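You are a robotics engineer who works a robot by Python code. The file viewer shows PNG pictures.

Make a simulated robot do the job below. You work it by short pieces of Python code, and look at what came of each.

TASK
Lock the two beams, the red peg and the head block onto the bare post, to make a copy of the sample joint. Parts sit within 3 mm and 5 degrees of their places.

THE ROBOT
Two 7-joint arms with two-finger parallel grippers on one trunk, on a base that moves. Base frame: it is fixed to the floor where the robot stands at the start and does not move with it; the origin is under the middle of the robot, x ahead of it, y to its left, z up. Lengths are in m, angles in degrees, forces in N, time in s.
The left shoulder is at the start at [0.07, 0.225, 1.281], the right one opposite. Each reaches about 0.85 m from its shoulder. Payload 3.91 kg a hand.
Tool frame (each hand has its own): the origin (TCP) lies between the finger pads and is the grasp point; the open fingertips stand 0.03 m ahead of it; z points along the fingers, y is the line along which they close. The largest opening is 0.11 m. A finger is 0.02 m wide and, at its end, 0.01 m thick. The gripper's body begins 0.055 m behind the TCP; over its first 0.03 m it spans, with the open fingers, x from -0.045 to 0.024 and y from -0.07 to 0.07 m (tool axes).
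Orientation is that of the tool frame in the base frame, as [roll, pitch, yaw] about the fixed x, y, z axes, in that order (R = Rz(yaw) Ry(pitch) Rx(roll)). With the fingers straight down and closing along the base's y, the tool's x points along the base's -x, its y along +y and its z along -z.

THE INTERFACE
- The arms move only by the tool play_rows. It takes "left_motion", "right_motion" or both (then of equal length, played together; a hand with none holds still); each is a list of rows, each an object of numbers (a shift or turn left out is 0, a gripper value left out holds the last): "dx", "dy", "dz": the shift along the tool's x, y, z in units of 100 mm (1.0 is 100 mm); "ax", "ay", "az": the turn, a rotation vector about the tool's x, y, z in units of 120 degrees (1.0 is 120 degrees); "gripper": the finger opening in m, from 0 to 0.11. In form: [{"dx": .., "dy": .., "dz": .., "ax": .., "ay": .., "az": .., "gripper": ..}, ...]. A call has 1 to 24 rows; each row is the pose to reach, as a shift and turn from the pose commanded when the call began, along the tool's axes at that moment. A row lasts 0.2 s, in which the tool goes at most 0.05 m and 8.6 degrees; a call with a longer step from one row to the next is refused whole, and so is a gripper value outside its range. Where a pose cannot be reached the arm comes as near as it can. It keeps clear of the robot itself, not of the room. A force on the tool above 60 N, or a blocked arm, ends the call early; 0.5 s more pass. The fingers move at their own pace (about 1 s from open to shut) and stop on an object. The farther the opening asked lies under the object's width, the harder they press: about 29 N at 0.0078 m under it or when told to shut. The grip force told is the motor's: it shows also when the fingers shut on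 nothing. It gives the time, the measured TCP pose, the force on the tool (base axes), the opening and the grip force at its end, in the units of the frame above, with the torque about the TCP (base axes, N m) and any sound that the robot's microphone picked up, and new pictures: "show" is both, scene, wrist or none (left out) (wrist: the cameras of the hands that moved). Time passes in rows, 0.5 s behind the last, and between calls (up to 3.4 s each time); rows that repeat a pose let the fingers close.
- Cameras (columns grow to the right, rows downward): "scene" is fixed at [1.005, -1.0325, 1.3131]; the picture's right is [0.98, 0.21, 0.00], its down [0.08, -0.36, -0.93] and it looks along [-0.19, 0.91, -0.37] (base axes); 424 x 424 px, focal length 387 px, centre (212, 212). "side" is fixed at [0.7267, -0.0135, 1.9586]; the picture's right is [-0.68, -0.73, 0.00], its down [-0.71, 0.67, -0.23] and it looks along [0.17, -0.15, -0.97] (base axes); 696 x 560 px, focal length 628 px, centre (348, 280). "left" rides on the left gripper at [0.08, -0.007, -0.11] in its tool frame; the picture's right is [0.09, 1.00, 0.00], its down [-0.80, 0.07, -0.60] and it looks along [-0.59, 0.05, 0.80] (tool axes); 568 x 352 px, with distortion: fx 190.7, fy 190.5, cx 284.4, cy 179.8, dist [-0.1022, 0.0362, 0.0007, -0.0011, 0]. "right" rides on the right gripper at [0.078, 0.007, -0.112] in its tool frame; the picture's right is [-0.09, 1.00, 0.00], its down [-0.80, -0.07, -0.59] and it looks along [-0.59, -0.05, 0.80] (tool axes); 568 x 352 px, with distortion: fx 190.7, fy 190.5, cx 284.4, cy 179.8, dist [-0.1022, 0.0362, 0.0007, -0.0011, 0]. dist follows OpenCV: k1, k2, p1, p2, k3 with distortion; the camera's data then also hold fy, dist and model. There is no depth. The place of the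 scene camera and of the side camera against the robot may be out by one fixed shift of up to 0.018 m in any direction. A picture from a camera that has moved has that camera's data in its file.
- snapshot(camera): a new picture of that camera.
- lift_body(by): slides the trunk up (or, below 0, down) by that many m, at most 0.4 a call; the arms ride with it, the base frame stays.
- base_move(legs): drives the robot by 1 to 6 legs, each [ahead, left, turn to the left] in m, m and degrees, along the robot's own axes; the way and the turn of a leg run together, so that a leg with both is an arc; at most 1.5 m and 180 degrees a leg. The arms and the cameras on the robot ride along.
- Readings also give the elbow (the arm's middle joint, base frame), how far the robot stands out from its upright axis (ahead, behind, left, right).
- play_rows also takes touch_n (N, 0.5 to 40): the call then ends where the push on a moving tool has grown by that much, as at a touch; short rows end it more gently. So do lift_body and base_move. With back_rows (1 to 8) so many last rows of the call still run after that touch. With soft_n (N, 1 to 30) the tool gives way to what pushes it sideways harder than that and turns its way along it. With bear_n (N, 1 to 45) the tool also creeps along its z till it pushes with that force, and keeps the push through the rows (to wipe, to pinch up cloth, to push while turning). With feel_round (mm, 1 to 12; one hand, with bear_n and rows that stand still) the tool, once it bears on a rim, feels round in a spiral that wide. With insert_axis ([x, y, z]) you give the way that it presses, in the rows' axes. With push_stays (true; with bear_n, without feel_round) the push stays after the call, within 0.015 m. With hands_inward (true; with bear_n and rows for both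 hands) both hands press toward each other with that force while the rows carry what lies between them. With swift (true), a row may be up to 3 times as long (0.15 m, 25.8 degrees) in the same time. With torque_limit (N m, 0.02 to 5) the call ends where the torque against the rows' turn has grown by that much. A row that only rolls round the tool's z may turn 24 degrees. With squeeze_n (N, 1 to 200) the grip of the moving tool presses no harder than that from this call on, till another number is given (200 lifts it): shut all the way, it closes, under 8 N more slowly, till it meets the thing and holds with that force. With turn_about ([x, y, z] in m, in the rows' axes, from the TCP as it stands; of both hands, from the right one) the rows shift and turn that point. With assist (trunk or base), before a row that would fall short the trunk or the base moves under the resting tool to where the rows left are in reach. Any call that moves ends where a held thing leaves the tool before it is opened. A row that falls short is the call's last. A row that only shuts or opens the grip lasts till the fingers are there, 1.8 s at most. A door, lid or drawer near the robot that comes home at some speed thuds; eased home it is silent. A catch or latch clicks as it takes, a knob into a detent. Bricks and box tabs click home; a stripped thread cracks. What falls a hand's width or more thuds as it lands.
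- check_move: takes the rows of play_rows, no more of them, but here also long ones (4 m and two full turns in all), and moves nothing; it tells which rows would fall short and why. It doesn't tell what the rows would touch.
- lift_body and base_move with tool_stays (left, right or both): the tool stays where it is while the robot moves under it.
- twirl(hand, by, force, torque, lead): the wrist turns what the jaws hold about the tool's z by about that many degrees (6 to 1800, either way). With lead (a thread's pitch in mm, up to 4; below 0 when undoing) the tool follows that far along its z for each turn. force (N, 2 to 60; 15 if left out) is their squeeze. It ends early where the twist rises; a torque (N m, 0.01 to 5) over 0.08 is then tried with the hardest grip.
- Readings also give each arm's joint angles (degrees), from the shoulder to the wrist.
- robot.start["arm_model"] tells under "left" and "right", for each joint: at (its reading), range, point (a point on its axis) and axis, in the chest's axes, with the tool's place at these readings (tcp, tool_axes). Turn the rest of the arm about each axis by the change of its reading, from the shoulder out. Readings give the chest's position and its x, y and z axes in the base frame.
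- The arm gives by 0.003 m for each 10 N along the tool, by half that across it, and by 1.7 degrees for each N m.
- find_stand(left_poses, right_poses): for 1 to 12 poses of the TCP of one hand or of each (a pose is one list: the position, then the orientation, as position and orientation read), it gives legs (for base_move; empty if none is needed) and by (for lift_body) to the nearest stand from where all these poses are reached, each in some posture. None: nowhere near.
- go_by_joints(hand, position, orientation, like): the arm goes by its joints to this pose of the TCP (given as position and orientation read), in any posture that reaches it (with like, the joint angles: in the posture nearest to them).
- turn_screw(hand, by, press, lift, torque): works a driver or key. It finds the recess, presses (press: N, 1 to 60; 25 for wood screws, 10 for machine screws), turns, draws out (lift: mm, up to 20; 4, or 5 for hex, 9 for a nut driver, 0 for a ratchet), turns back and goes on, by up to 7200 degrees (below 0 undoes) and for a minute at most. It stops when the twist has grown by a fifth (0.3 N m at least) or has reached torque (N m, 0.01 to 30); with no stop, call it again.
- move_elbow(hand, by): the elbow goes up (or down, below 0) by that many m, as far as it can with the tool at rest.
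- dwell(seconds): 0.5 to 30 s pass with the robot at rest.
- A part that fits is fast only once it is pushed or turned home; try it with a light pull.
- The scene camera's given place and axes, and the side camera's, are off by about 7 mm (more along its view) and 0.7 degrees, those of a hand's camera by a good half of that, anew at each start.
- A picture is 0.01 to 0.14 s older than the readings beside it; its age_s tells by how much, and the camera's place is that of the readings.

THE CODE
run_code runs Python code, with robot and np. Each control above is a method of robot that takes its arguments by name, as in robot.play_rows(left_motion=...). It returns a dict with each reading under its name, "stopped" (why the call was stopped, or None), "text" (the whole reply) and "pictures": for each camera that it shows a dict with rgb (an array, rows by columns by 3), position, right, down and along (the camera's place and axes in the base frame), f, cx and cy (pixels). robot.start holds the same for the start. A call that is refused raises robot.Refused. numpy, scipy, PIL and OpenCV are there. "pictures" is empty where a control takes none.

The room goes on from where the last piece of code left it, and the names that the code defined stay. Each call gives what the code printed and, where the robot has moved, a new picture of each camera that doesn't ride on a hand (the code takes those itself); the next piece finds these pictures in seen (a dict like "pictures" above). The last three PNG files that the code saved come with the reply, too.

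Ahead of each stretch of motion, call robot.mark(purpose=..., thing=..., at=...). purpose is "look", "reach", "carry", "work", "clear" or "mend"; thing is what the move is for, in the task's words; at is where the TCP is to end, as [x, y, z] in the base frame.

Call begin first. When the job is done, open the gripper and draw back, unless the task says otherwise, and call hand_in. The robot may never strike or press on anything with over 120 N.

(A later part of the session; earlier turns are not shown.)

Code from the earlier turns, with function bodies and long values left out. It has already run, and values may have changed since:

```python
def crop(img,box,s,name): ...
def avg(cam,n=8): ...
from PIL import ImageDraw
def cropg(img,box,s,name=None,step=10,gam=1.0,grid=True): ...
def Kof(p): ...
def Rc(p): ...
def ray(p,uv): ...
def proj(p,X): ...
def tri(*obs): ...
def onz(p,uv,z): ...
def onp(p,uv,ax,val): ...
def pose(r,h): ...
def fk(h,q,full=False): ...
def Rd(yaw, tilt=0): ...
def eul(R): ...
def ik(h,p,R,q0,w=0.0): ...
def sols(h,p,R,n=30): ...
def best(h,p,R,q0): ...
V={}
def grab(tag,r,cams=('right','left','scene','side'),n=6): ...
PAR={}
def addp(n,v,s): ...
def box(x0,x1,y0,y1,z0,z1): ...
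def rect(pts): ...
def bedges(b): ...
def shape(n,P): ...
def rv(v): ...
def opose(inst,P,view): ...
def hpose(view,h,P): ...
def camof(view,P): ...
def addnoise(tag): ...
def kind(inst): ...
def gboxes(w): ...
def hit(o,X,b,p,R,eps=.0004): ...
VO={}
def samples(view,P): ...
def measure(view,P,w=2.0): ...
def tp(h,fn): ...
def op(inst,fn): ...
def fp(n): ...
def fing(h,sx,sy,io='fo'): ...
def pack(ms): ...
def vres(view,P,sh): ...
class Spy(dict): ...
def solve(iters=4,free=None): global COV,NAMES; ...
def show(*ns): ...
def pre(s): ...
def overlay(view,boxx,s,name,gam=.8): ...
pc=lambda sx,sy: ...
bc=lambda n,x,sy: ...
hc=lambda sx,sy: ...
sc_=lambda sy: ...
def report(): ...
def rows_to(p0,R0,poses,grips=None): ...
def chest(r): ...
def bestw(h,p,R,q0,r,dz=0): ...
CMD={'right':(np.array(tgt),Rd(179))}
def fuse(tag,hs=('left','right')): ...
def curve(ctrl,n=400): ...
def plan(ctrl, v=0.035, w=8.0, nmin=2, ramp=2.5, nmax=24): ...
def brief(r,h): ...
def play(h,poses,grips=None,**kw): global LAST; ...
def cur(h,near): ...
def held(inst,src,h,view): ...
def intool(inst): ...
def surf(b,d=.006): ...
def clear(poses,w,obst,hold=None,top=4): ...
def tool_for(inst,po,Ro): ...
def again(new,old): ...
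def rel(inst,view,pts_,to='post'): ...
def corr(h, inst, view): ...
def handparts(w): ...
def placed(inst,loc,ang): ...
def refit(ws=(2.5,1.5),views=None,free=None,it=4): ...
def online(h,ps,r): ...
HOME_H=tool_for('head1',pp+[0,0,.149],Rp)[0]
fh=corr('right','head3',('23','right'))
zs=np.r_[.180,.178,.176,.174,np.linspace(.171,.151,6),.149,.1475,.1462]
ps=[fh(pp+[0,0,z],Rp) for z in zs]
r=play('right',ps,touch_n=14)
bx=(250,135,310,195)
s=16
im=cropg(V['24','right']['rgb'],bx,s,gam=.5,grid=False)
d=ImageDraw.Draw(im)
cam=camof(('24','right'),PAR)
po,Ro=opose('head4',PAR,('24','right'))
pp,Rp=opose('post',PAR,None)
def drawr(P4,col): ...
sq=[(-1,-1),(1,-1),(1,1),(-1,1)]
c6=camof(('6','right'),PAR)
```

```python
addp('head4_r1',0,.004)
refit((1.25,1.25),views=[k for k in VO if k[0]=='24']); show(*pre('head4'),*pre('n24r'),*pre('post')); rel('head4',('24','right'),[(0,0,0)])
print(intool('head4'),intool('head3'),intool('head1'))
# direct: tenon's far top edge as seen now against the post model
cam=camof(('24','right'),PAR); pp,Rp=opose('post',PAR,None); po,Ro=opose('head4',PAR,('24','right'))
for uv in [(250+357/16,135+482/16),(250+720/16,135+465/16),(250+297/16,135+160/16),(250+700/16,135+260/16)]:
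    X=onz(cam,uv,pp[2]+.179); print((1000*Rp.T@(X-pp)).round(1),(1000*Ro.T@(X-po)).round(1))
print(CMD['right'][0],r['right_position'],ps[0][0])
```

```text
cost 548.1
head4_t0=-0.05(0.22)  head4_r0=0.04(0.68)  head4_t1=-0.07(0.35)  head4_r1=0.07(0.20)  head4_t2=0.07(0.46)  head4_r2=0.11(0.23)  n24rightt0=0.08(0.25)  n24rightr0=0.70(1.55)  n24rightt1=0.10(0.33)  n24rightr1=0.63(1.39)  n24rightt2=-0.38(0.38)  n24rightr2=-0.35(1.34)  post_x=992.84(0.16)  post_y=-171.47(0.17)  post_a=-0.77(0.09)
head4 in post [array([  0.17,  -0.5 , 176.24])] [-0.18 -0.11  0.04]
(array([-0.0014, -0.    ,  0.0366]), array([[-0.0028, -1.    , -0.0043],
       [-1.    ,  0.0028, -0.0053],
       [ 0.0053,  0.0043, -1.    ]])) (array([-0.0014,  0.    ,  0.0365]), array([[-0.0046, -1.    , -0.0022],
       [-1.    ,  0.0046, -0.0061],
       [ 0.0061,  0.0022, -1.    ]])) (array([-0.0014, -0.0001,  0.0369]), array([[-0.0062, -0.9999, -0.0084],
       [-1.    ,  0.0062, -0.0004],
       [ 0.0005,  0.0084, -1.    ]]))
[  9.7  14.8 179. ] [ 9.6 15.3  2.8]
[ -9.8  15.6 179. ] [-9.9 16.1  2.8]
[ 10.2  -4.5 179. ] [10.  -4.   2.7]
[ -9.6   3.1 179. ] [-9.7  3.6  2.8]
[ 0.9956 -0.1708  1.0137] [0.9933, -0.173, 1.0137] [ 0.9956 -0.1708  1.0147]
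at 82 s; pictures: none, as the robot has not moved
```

```python
pc_,Rc0=CMD['right']
zs=np.r_[.1755,.1745,.173,.171,np.linspace(.168,.151,6),.149,.1475,.1462]
ps=[(pc_+Rp@[-.0001,.0005,z-.17624],Rc0) for z in zs]
r=play('right',ps,touch_n=20)
if r['stopped']: online('right',ps,r)
grab('25',r); fuse('25'); again('head5','head4')
for cc in('right','scene','side'): VO['25',cc]=['head5','post','dark9','orange9','peg9','hold']
refit((2,1.25),views=[k for k in VO if k[0]=='25']); show(*pre('head5'),'ph'); rel('head5',('25','right'),[(0,0,0)])
overlay(('25','right'),(150,0,450,220),4,'a.png'); cropg(V['25','scene']['rgb'],(225,175,325,295),9,'b.png',gam=.7,grid=False)
```

```text
right t 84.5 p [0.9943, -0.1731, 0.9862] o [-179.9, 0.1, -90.8] F [0.7, -2.9, 7.9] T [-0.03, 0.25, 0.01] w 0.0532 g 29.2 
   q [107.6, 19.4, -117.2, 98.4, -66.7, 13.1, 78.0] chest [0.5297, -0.1023, 1.2769] stopped: None
   ["right joints allow a turn about the tool's z of: [100.0, -260.0]"]
   off mm [-1.2 -2.8  2.5] deg [-0.05  0.35 -0.05]
cost 583.4
head5_t0=0.11(0.21)  head5_r0=0.27(0.64)  head5_t1=0.02(0.33)  head5_r1=-0.43(0.31)  head5_t2=-0.28(0.46)  head5_r2=-0.14(0.22)  ph=149.14(0.24)
head5 in post [array([  0.47,  -0.31, 150.07])] [ 0.27 -0.06  0.23]
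at 85 s; pictures: scene, side, a.png, b.png
```

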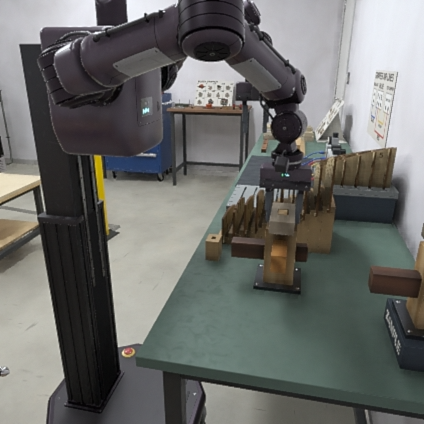

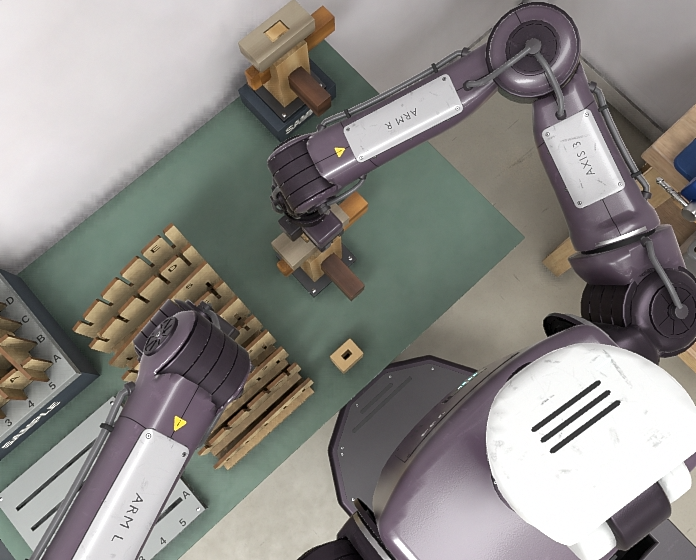

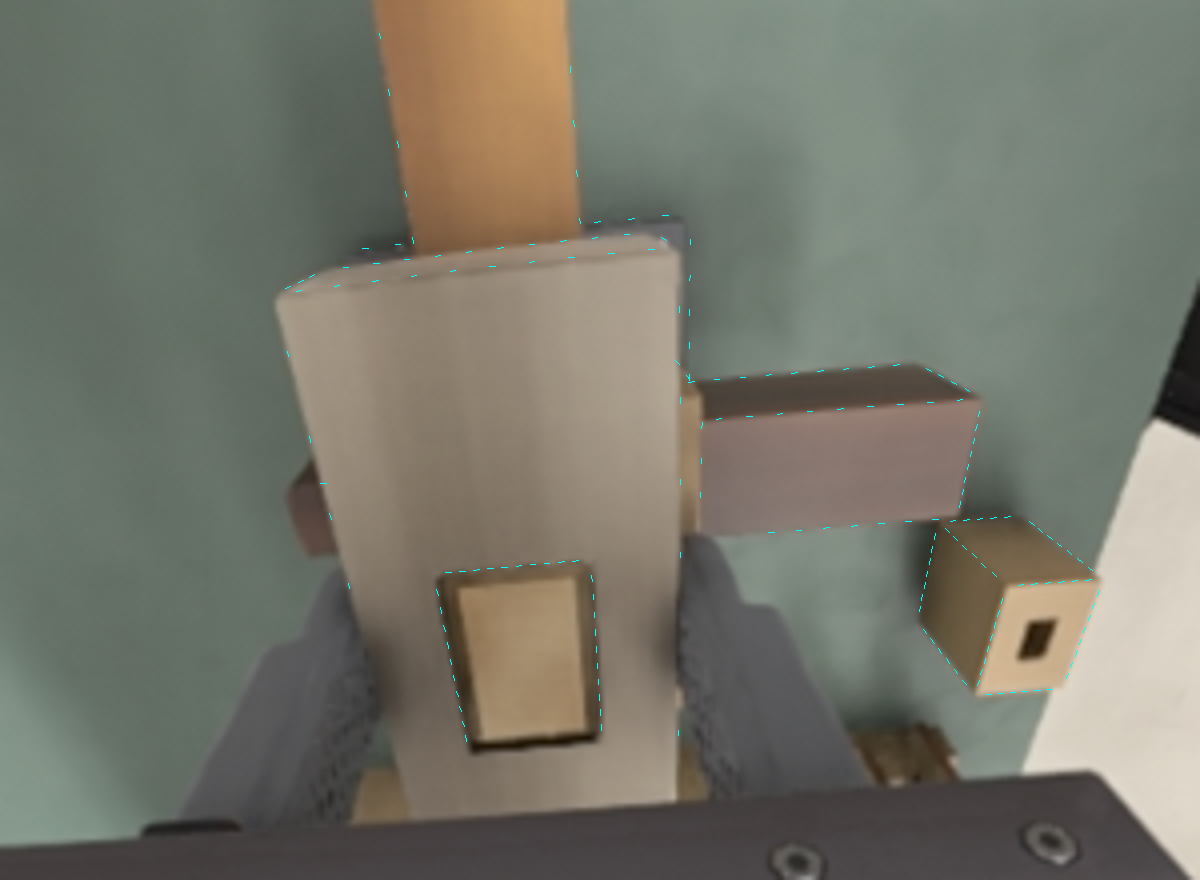

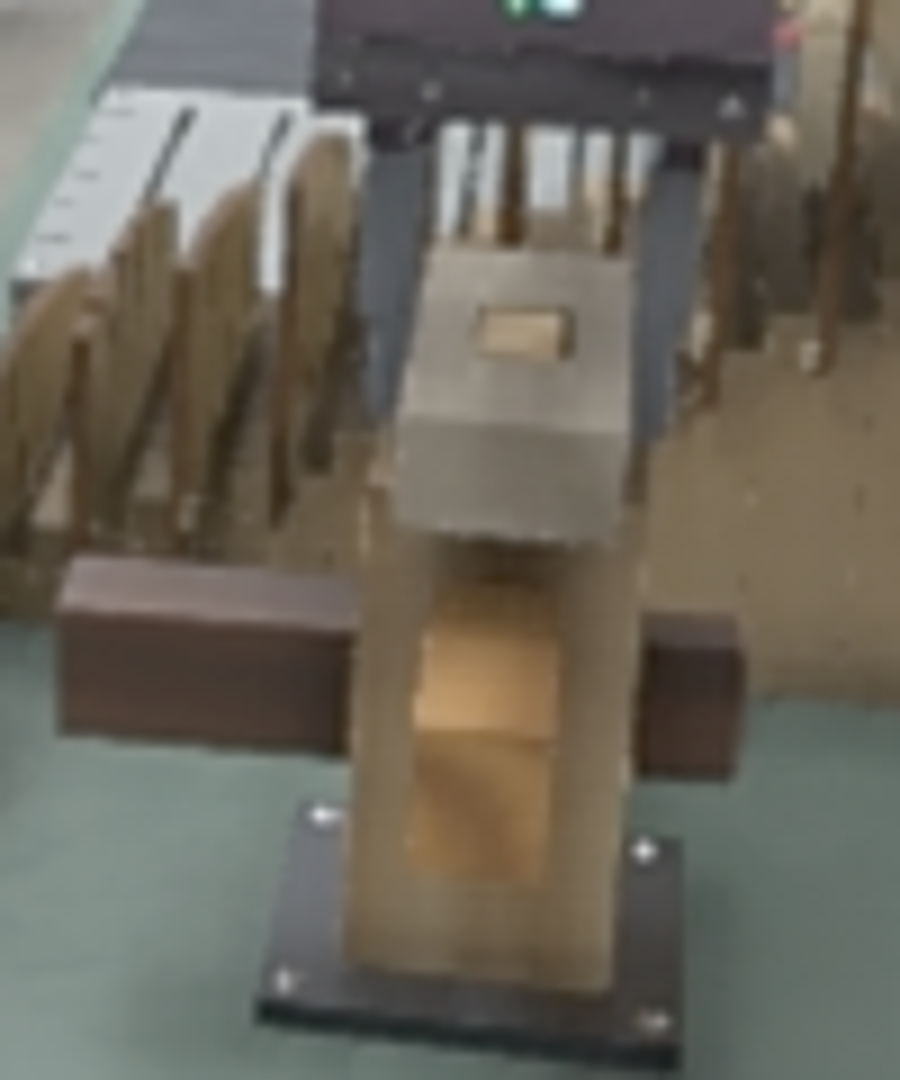

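```python
z0=r['right_position'][2]; pc_,Rc0=CMD['right']
ps=[(pc_+[0,-.0002*k,-.0015*k],Rc0) for k in (1,2,3)]
r=play('right',ps,touch_n=16)
if r['stopped']: online('right',ps,r)
print('sank',z0-r['right_position'][2])
c=cur('right',270); c0=[c[0],c[1],min(c[2]+.005,r['right_position'][2]-.002)]+c[3:]
away=[.96,-.33,1.14,c[3],0]
psR=plan([c0,[c0[0],c0[1],1.04,c[3],0],[c0[0],c0[1]-.02,1.10,c[3],0],away],v=.033)
clear(psR,.08,['post','orange9','samp'],top=2)
if abs(z0-r['right_position'][2])<.002:
    robot.mark(purpose='clear',thing='head block',at=away[:3])
    r=play('right',[(np.array(c0[:3]),CMD['right'][1])]*2+psR,[None,.08]+[.08]*len(psR))
    grab('26',r); fuse('26')
    cropg(V['26','side']['rgb'],(225,0,385,310),4,'a.png',gam=.8,grid=False); cropg(V['26','scene']['rgb'],(195,175,424,380),5,'b.png',gam=.7,grid=False); cropg(V['26','right']['rgb'],(150,60,450,220),4,'c.png',gam=.8,grid=False)
```

```text
right t 85.3 p [0.9944, -0.1731, 0.986] o [-179.9, 0.1, -90.8] F [0.0, -3.4, 17.3] T [-0.08, 0.27, 0.01] w 0.0532 g 29.1 
   q [107.4, 19.3, -117.2, 98.1, -66.6, 13.0, 77.8] chest [0.5275, -0.1027, 1.2767] stopped: None
   ["right joints allow a turn about the tool's z of: [100.0, -260.0]"]
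   off mm [-1.1 -2.2  6.8] deg [-0.05  0.35 -0.05]
sank 0.00019999999999997797
clear: [(('f1', 'post'), 15.0, 0), (('f2', 'post'), 16.6, 0)]
right t 88.9 p [0.9565, -0.3328, 1.1389] o [179.9, 0.3, -91.4] F [0.6, 0.3, -0.1] T [0.0, -0.01, 0.03] w 0.0801 g 0.0 
   q [140.5, 45.5, -128.3, 115.1, -76.6, 30.4, 62.3] chest [0.5287, -0.1039, 1.2771] stopped: None
   ["right joints allow a turn about the tool's z of: [110.0, -240.0]"]
   off mm [-3.5 -2.8 -1.1] deg [ 0.3   0.09 -0.65]
at 89 s; pictures: scene, side, a.png, b.png, c.png
```

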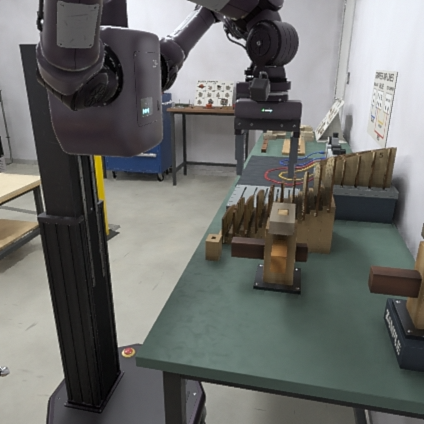

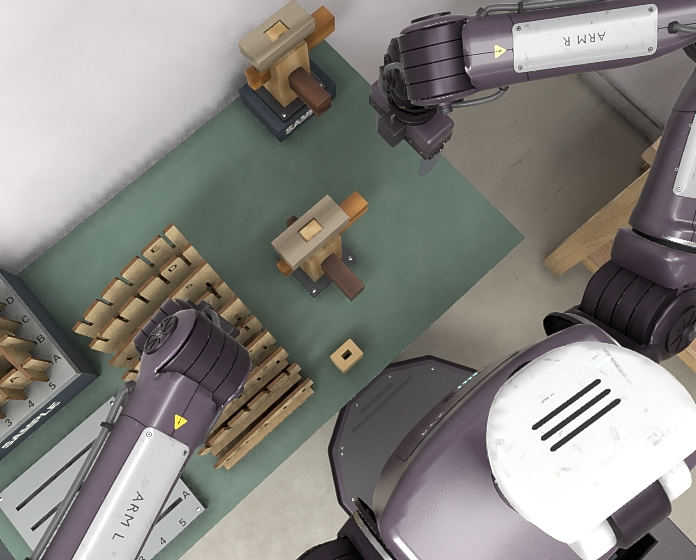

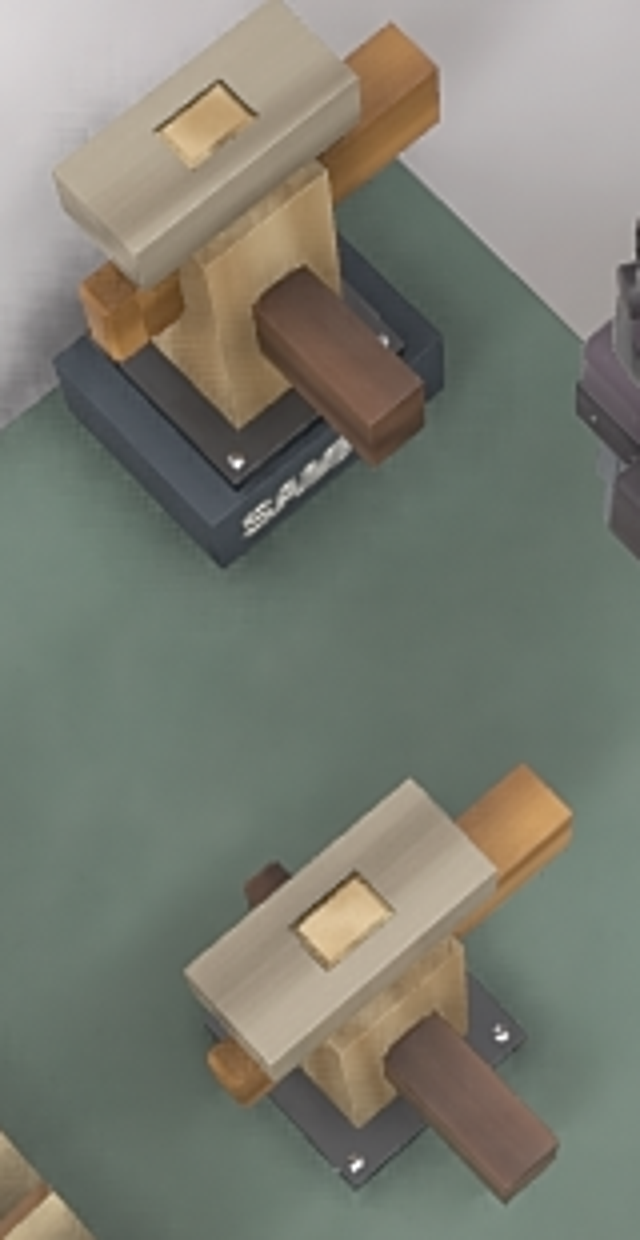

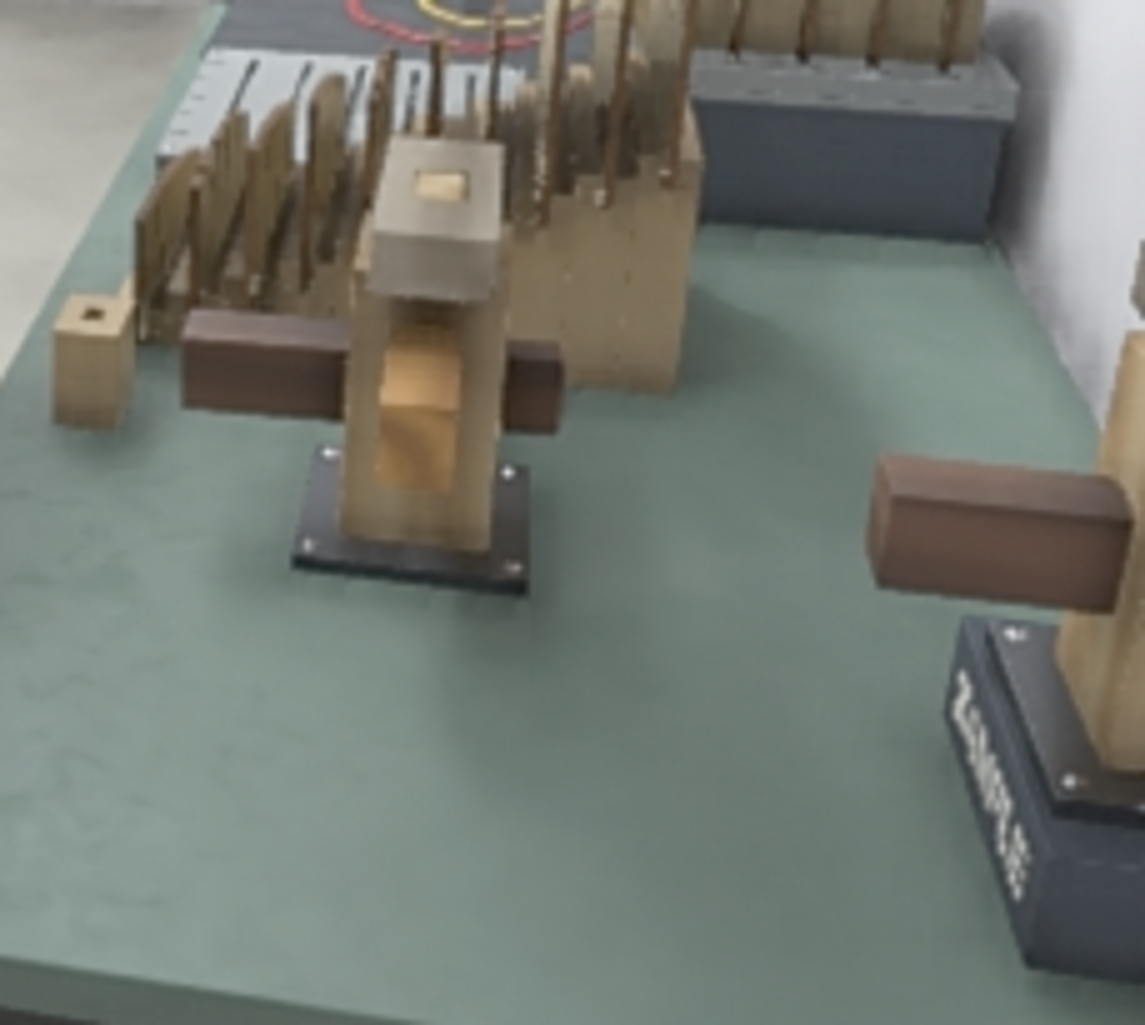

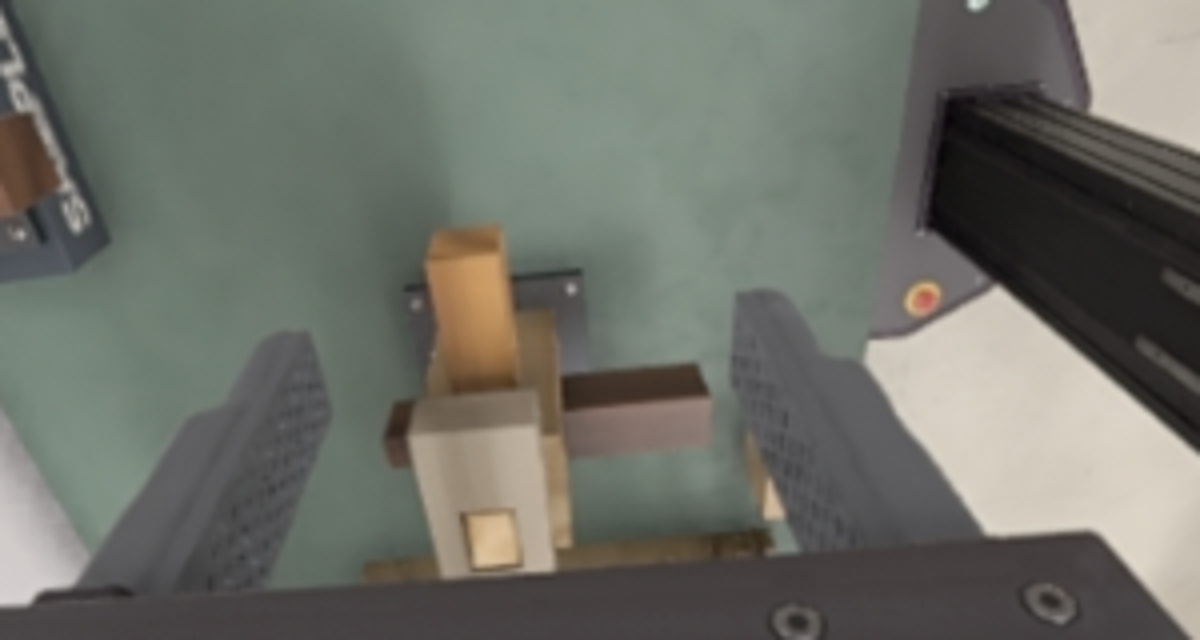

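```python
pp,Rp=opose('post',PAR,None)
placed('dark10',[-.035,0,.0597],0);placed('orange10',[0,-.035,.085],90);placed('head10',[0,0,.150],0)
for cc in('right','scene','side'): VO['26',cc]=['head10','post','dark10','orange10','hold']+(['samp'] if cc!='right' else [])
refit((2,1.25),views=[k for k in VO if k[0]=='26'])
rel('dark10',None,[(0,0,.0195)]);rel('orange10',None,[(0,0,.0195)]);rel('head10',None,[(0,0,PAR['hh'])])
print('sample: dark',500*(PAR['mx0']+PAR['mx1']),'orange',500*(PAR['my0']+PAR['my1']),'head top',1000*(PAR['ph']+PAR['hh']))
cropg(V['26','left']['rgb'],(240,130,350,210),8,'a.png',gam=.6,grid=False)
```

```text
cost 633.0
dark10 in post [array([-35.04,   0.04,  79.35])] [ 0.58 -0.52  0.42]
orange10 in post [array([ -0.39, -34.79, 104.67])] [-0.44 -0.06 90.5 ]
head10 in post [array([  0.69,   0.19, 179.06])] [ 0.22 -0.03 -0.08]
sample: dark 79.51368028286343 orange 104.68325502468579 head top 178.2945257210911
at 89 s; pictures: a.png
```

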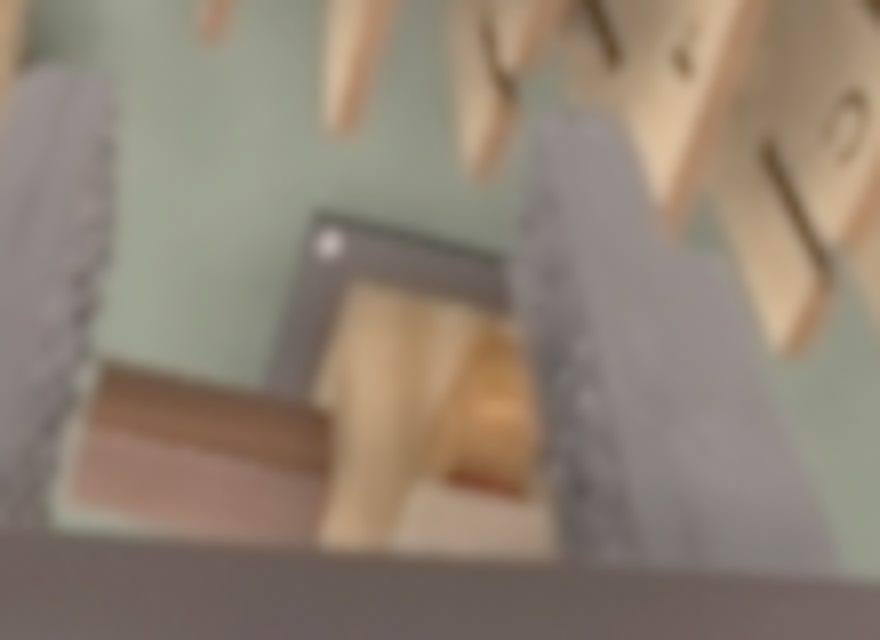

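Request:
hand_in()

```text
Handed in.
```

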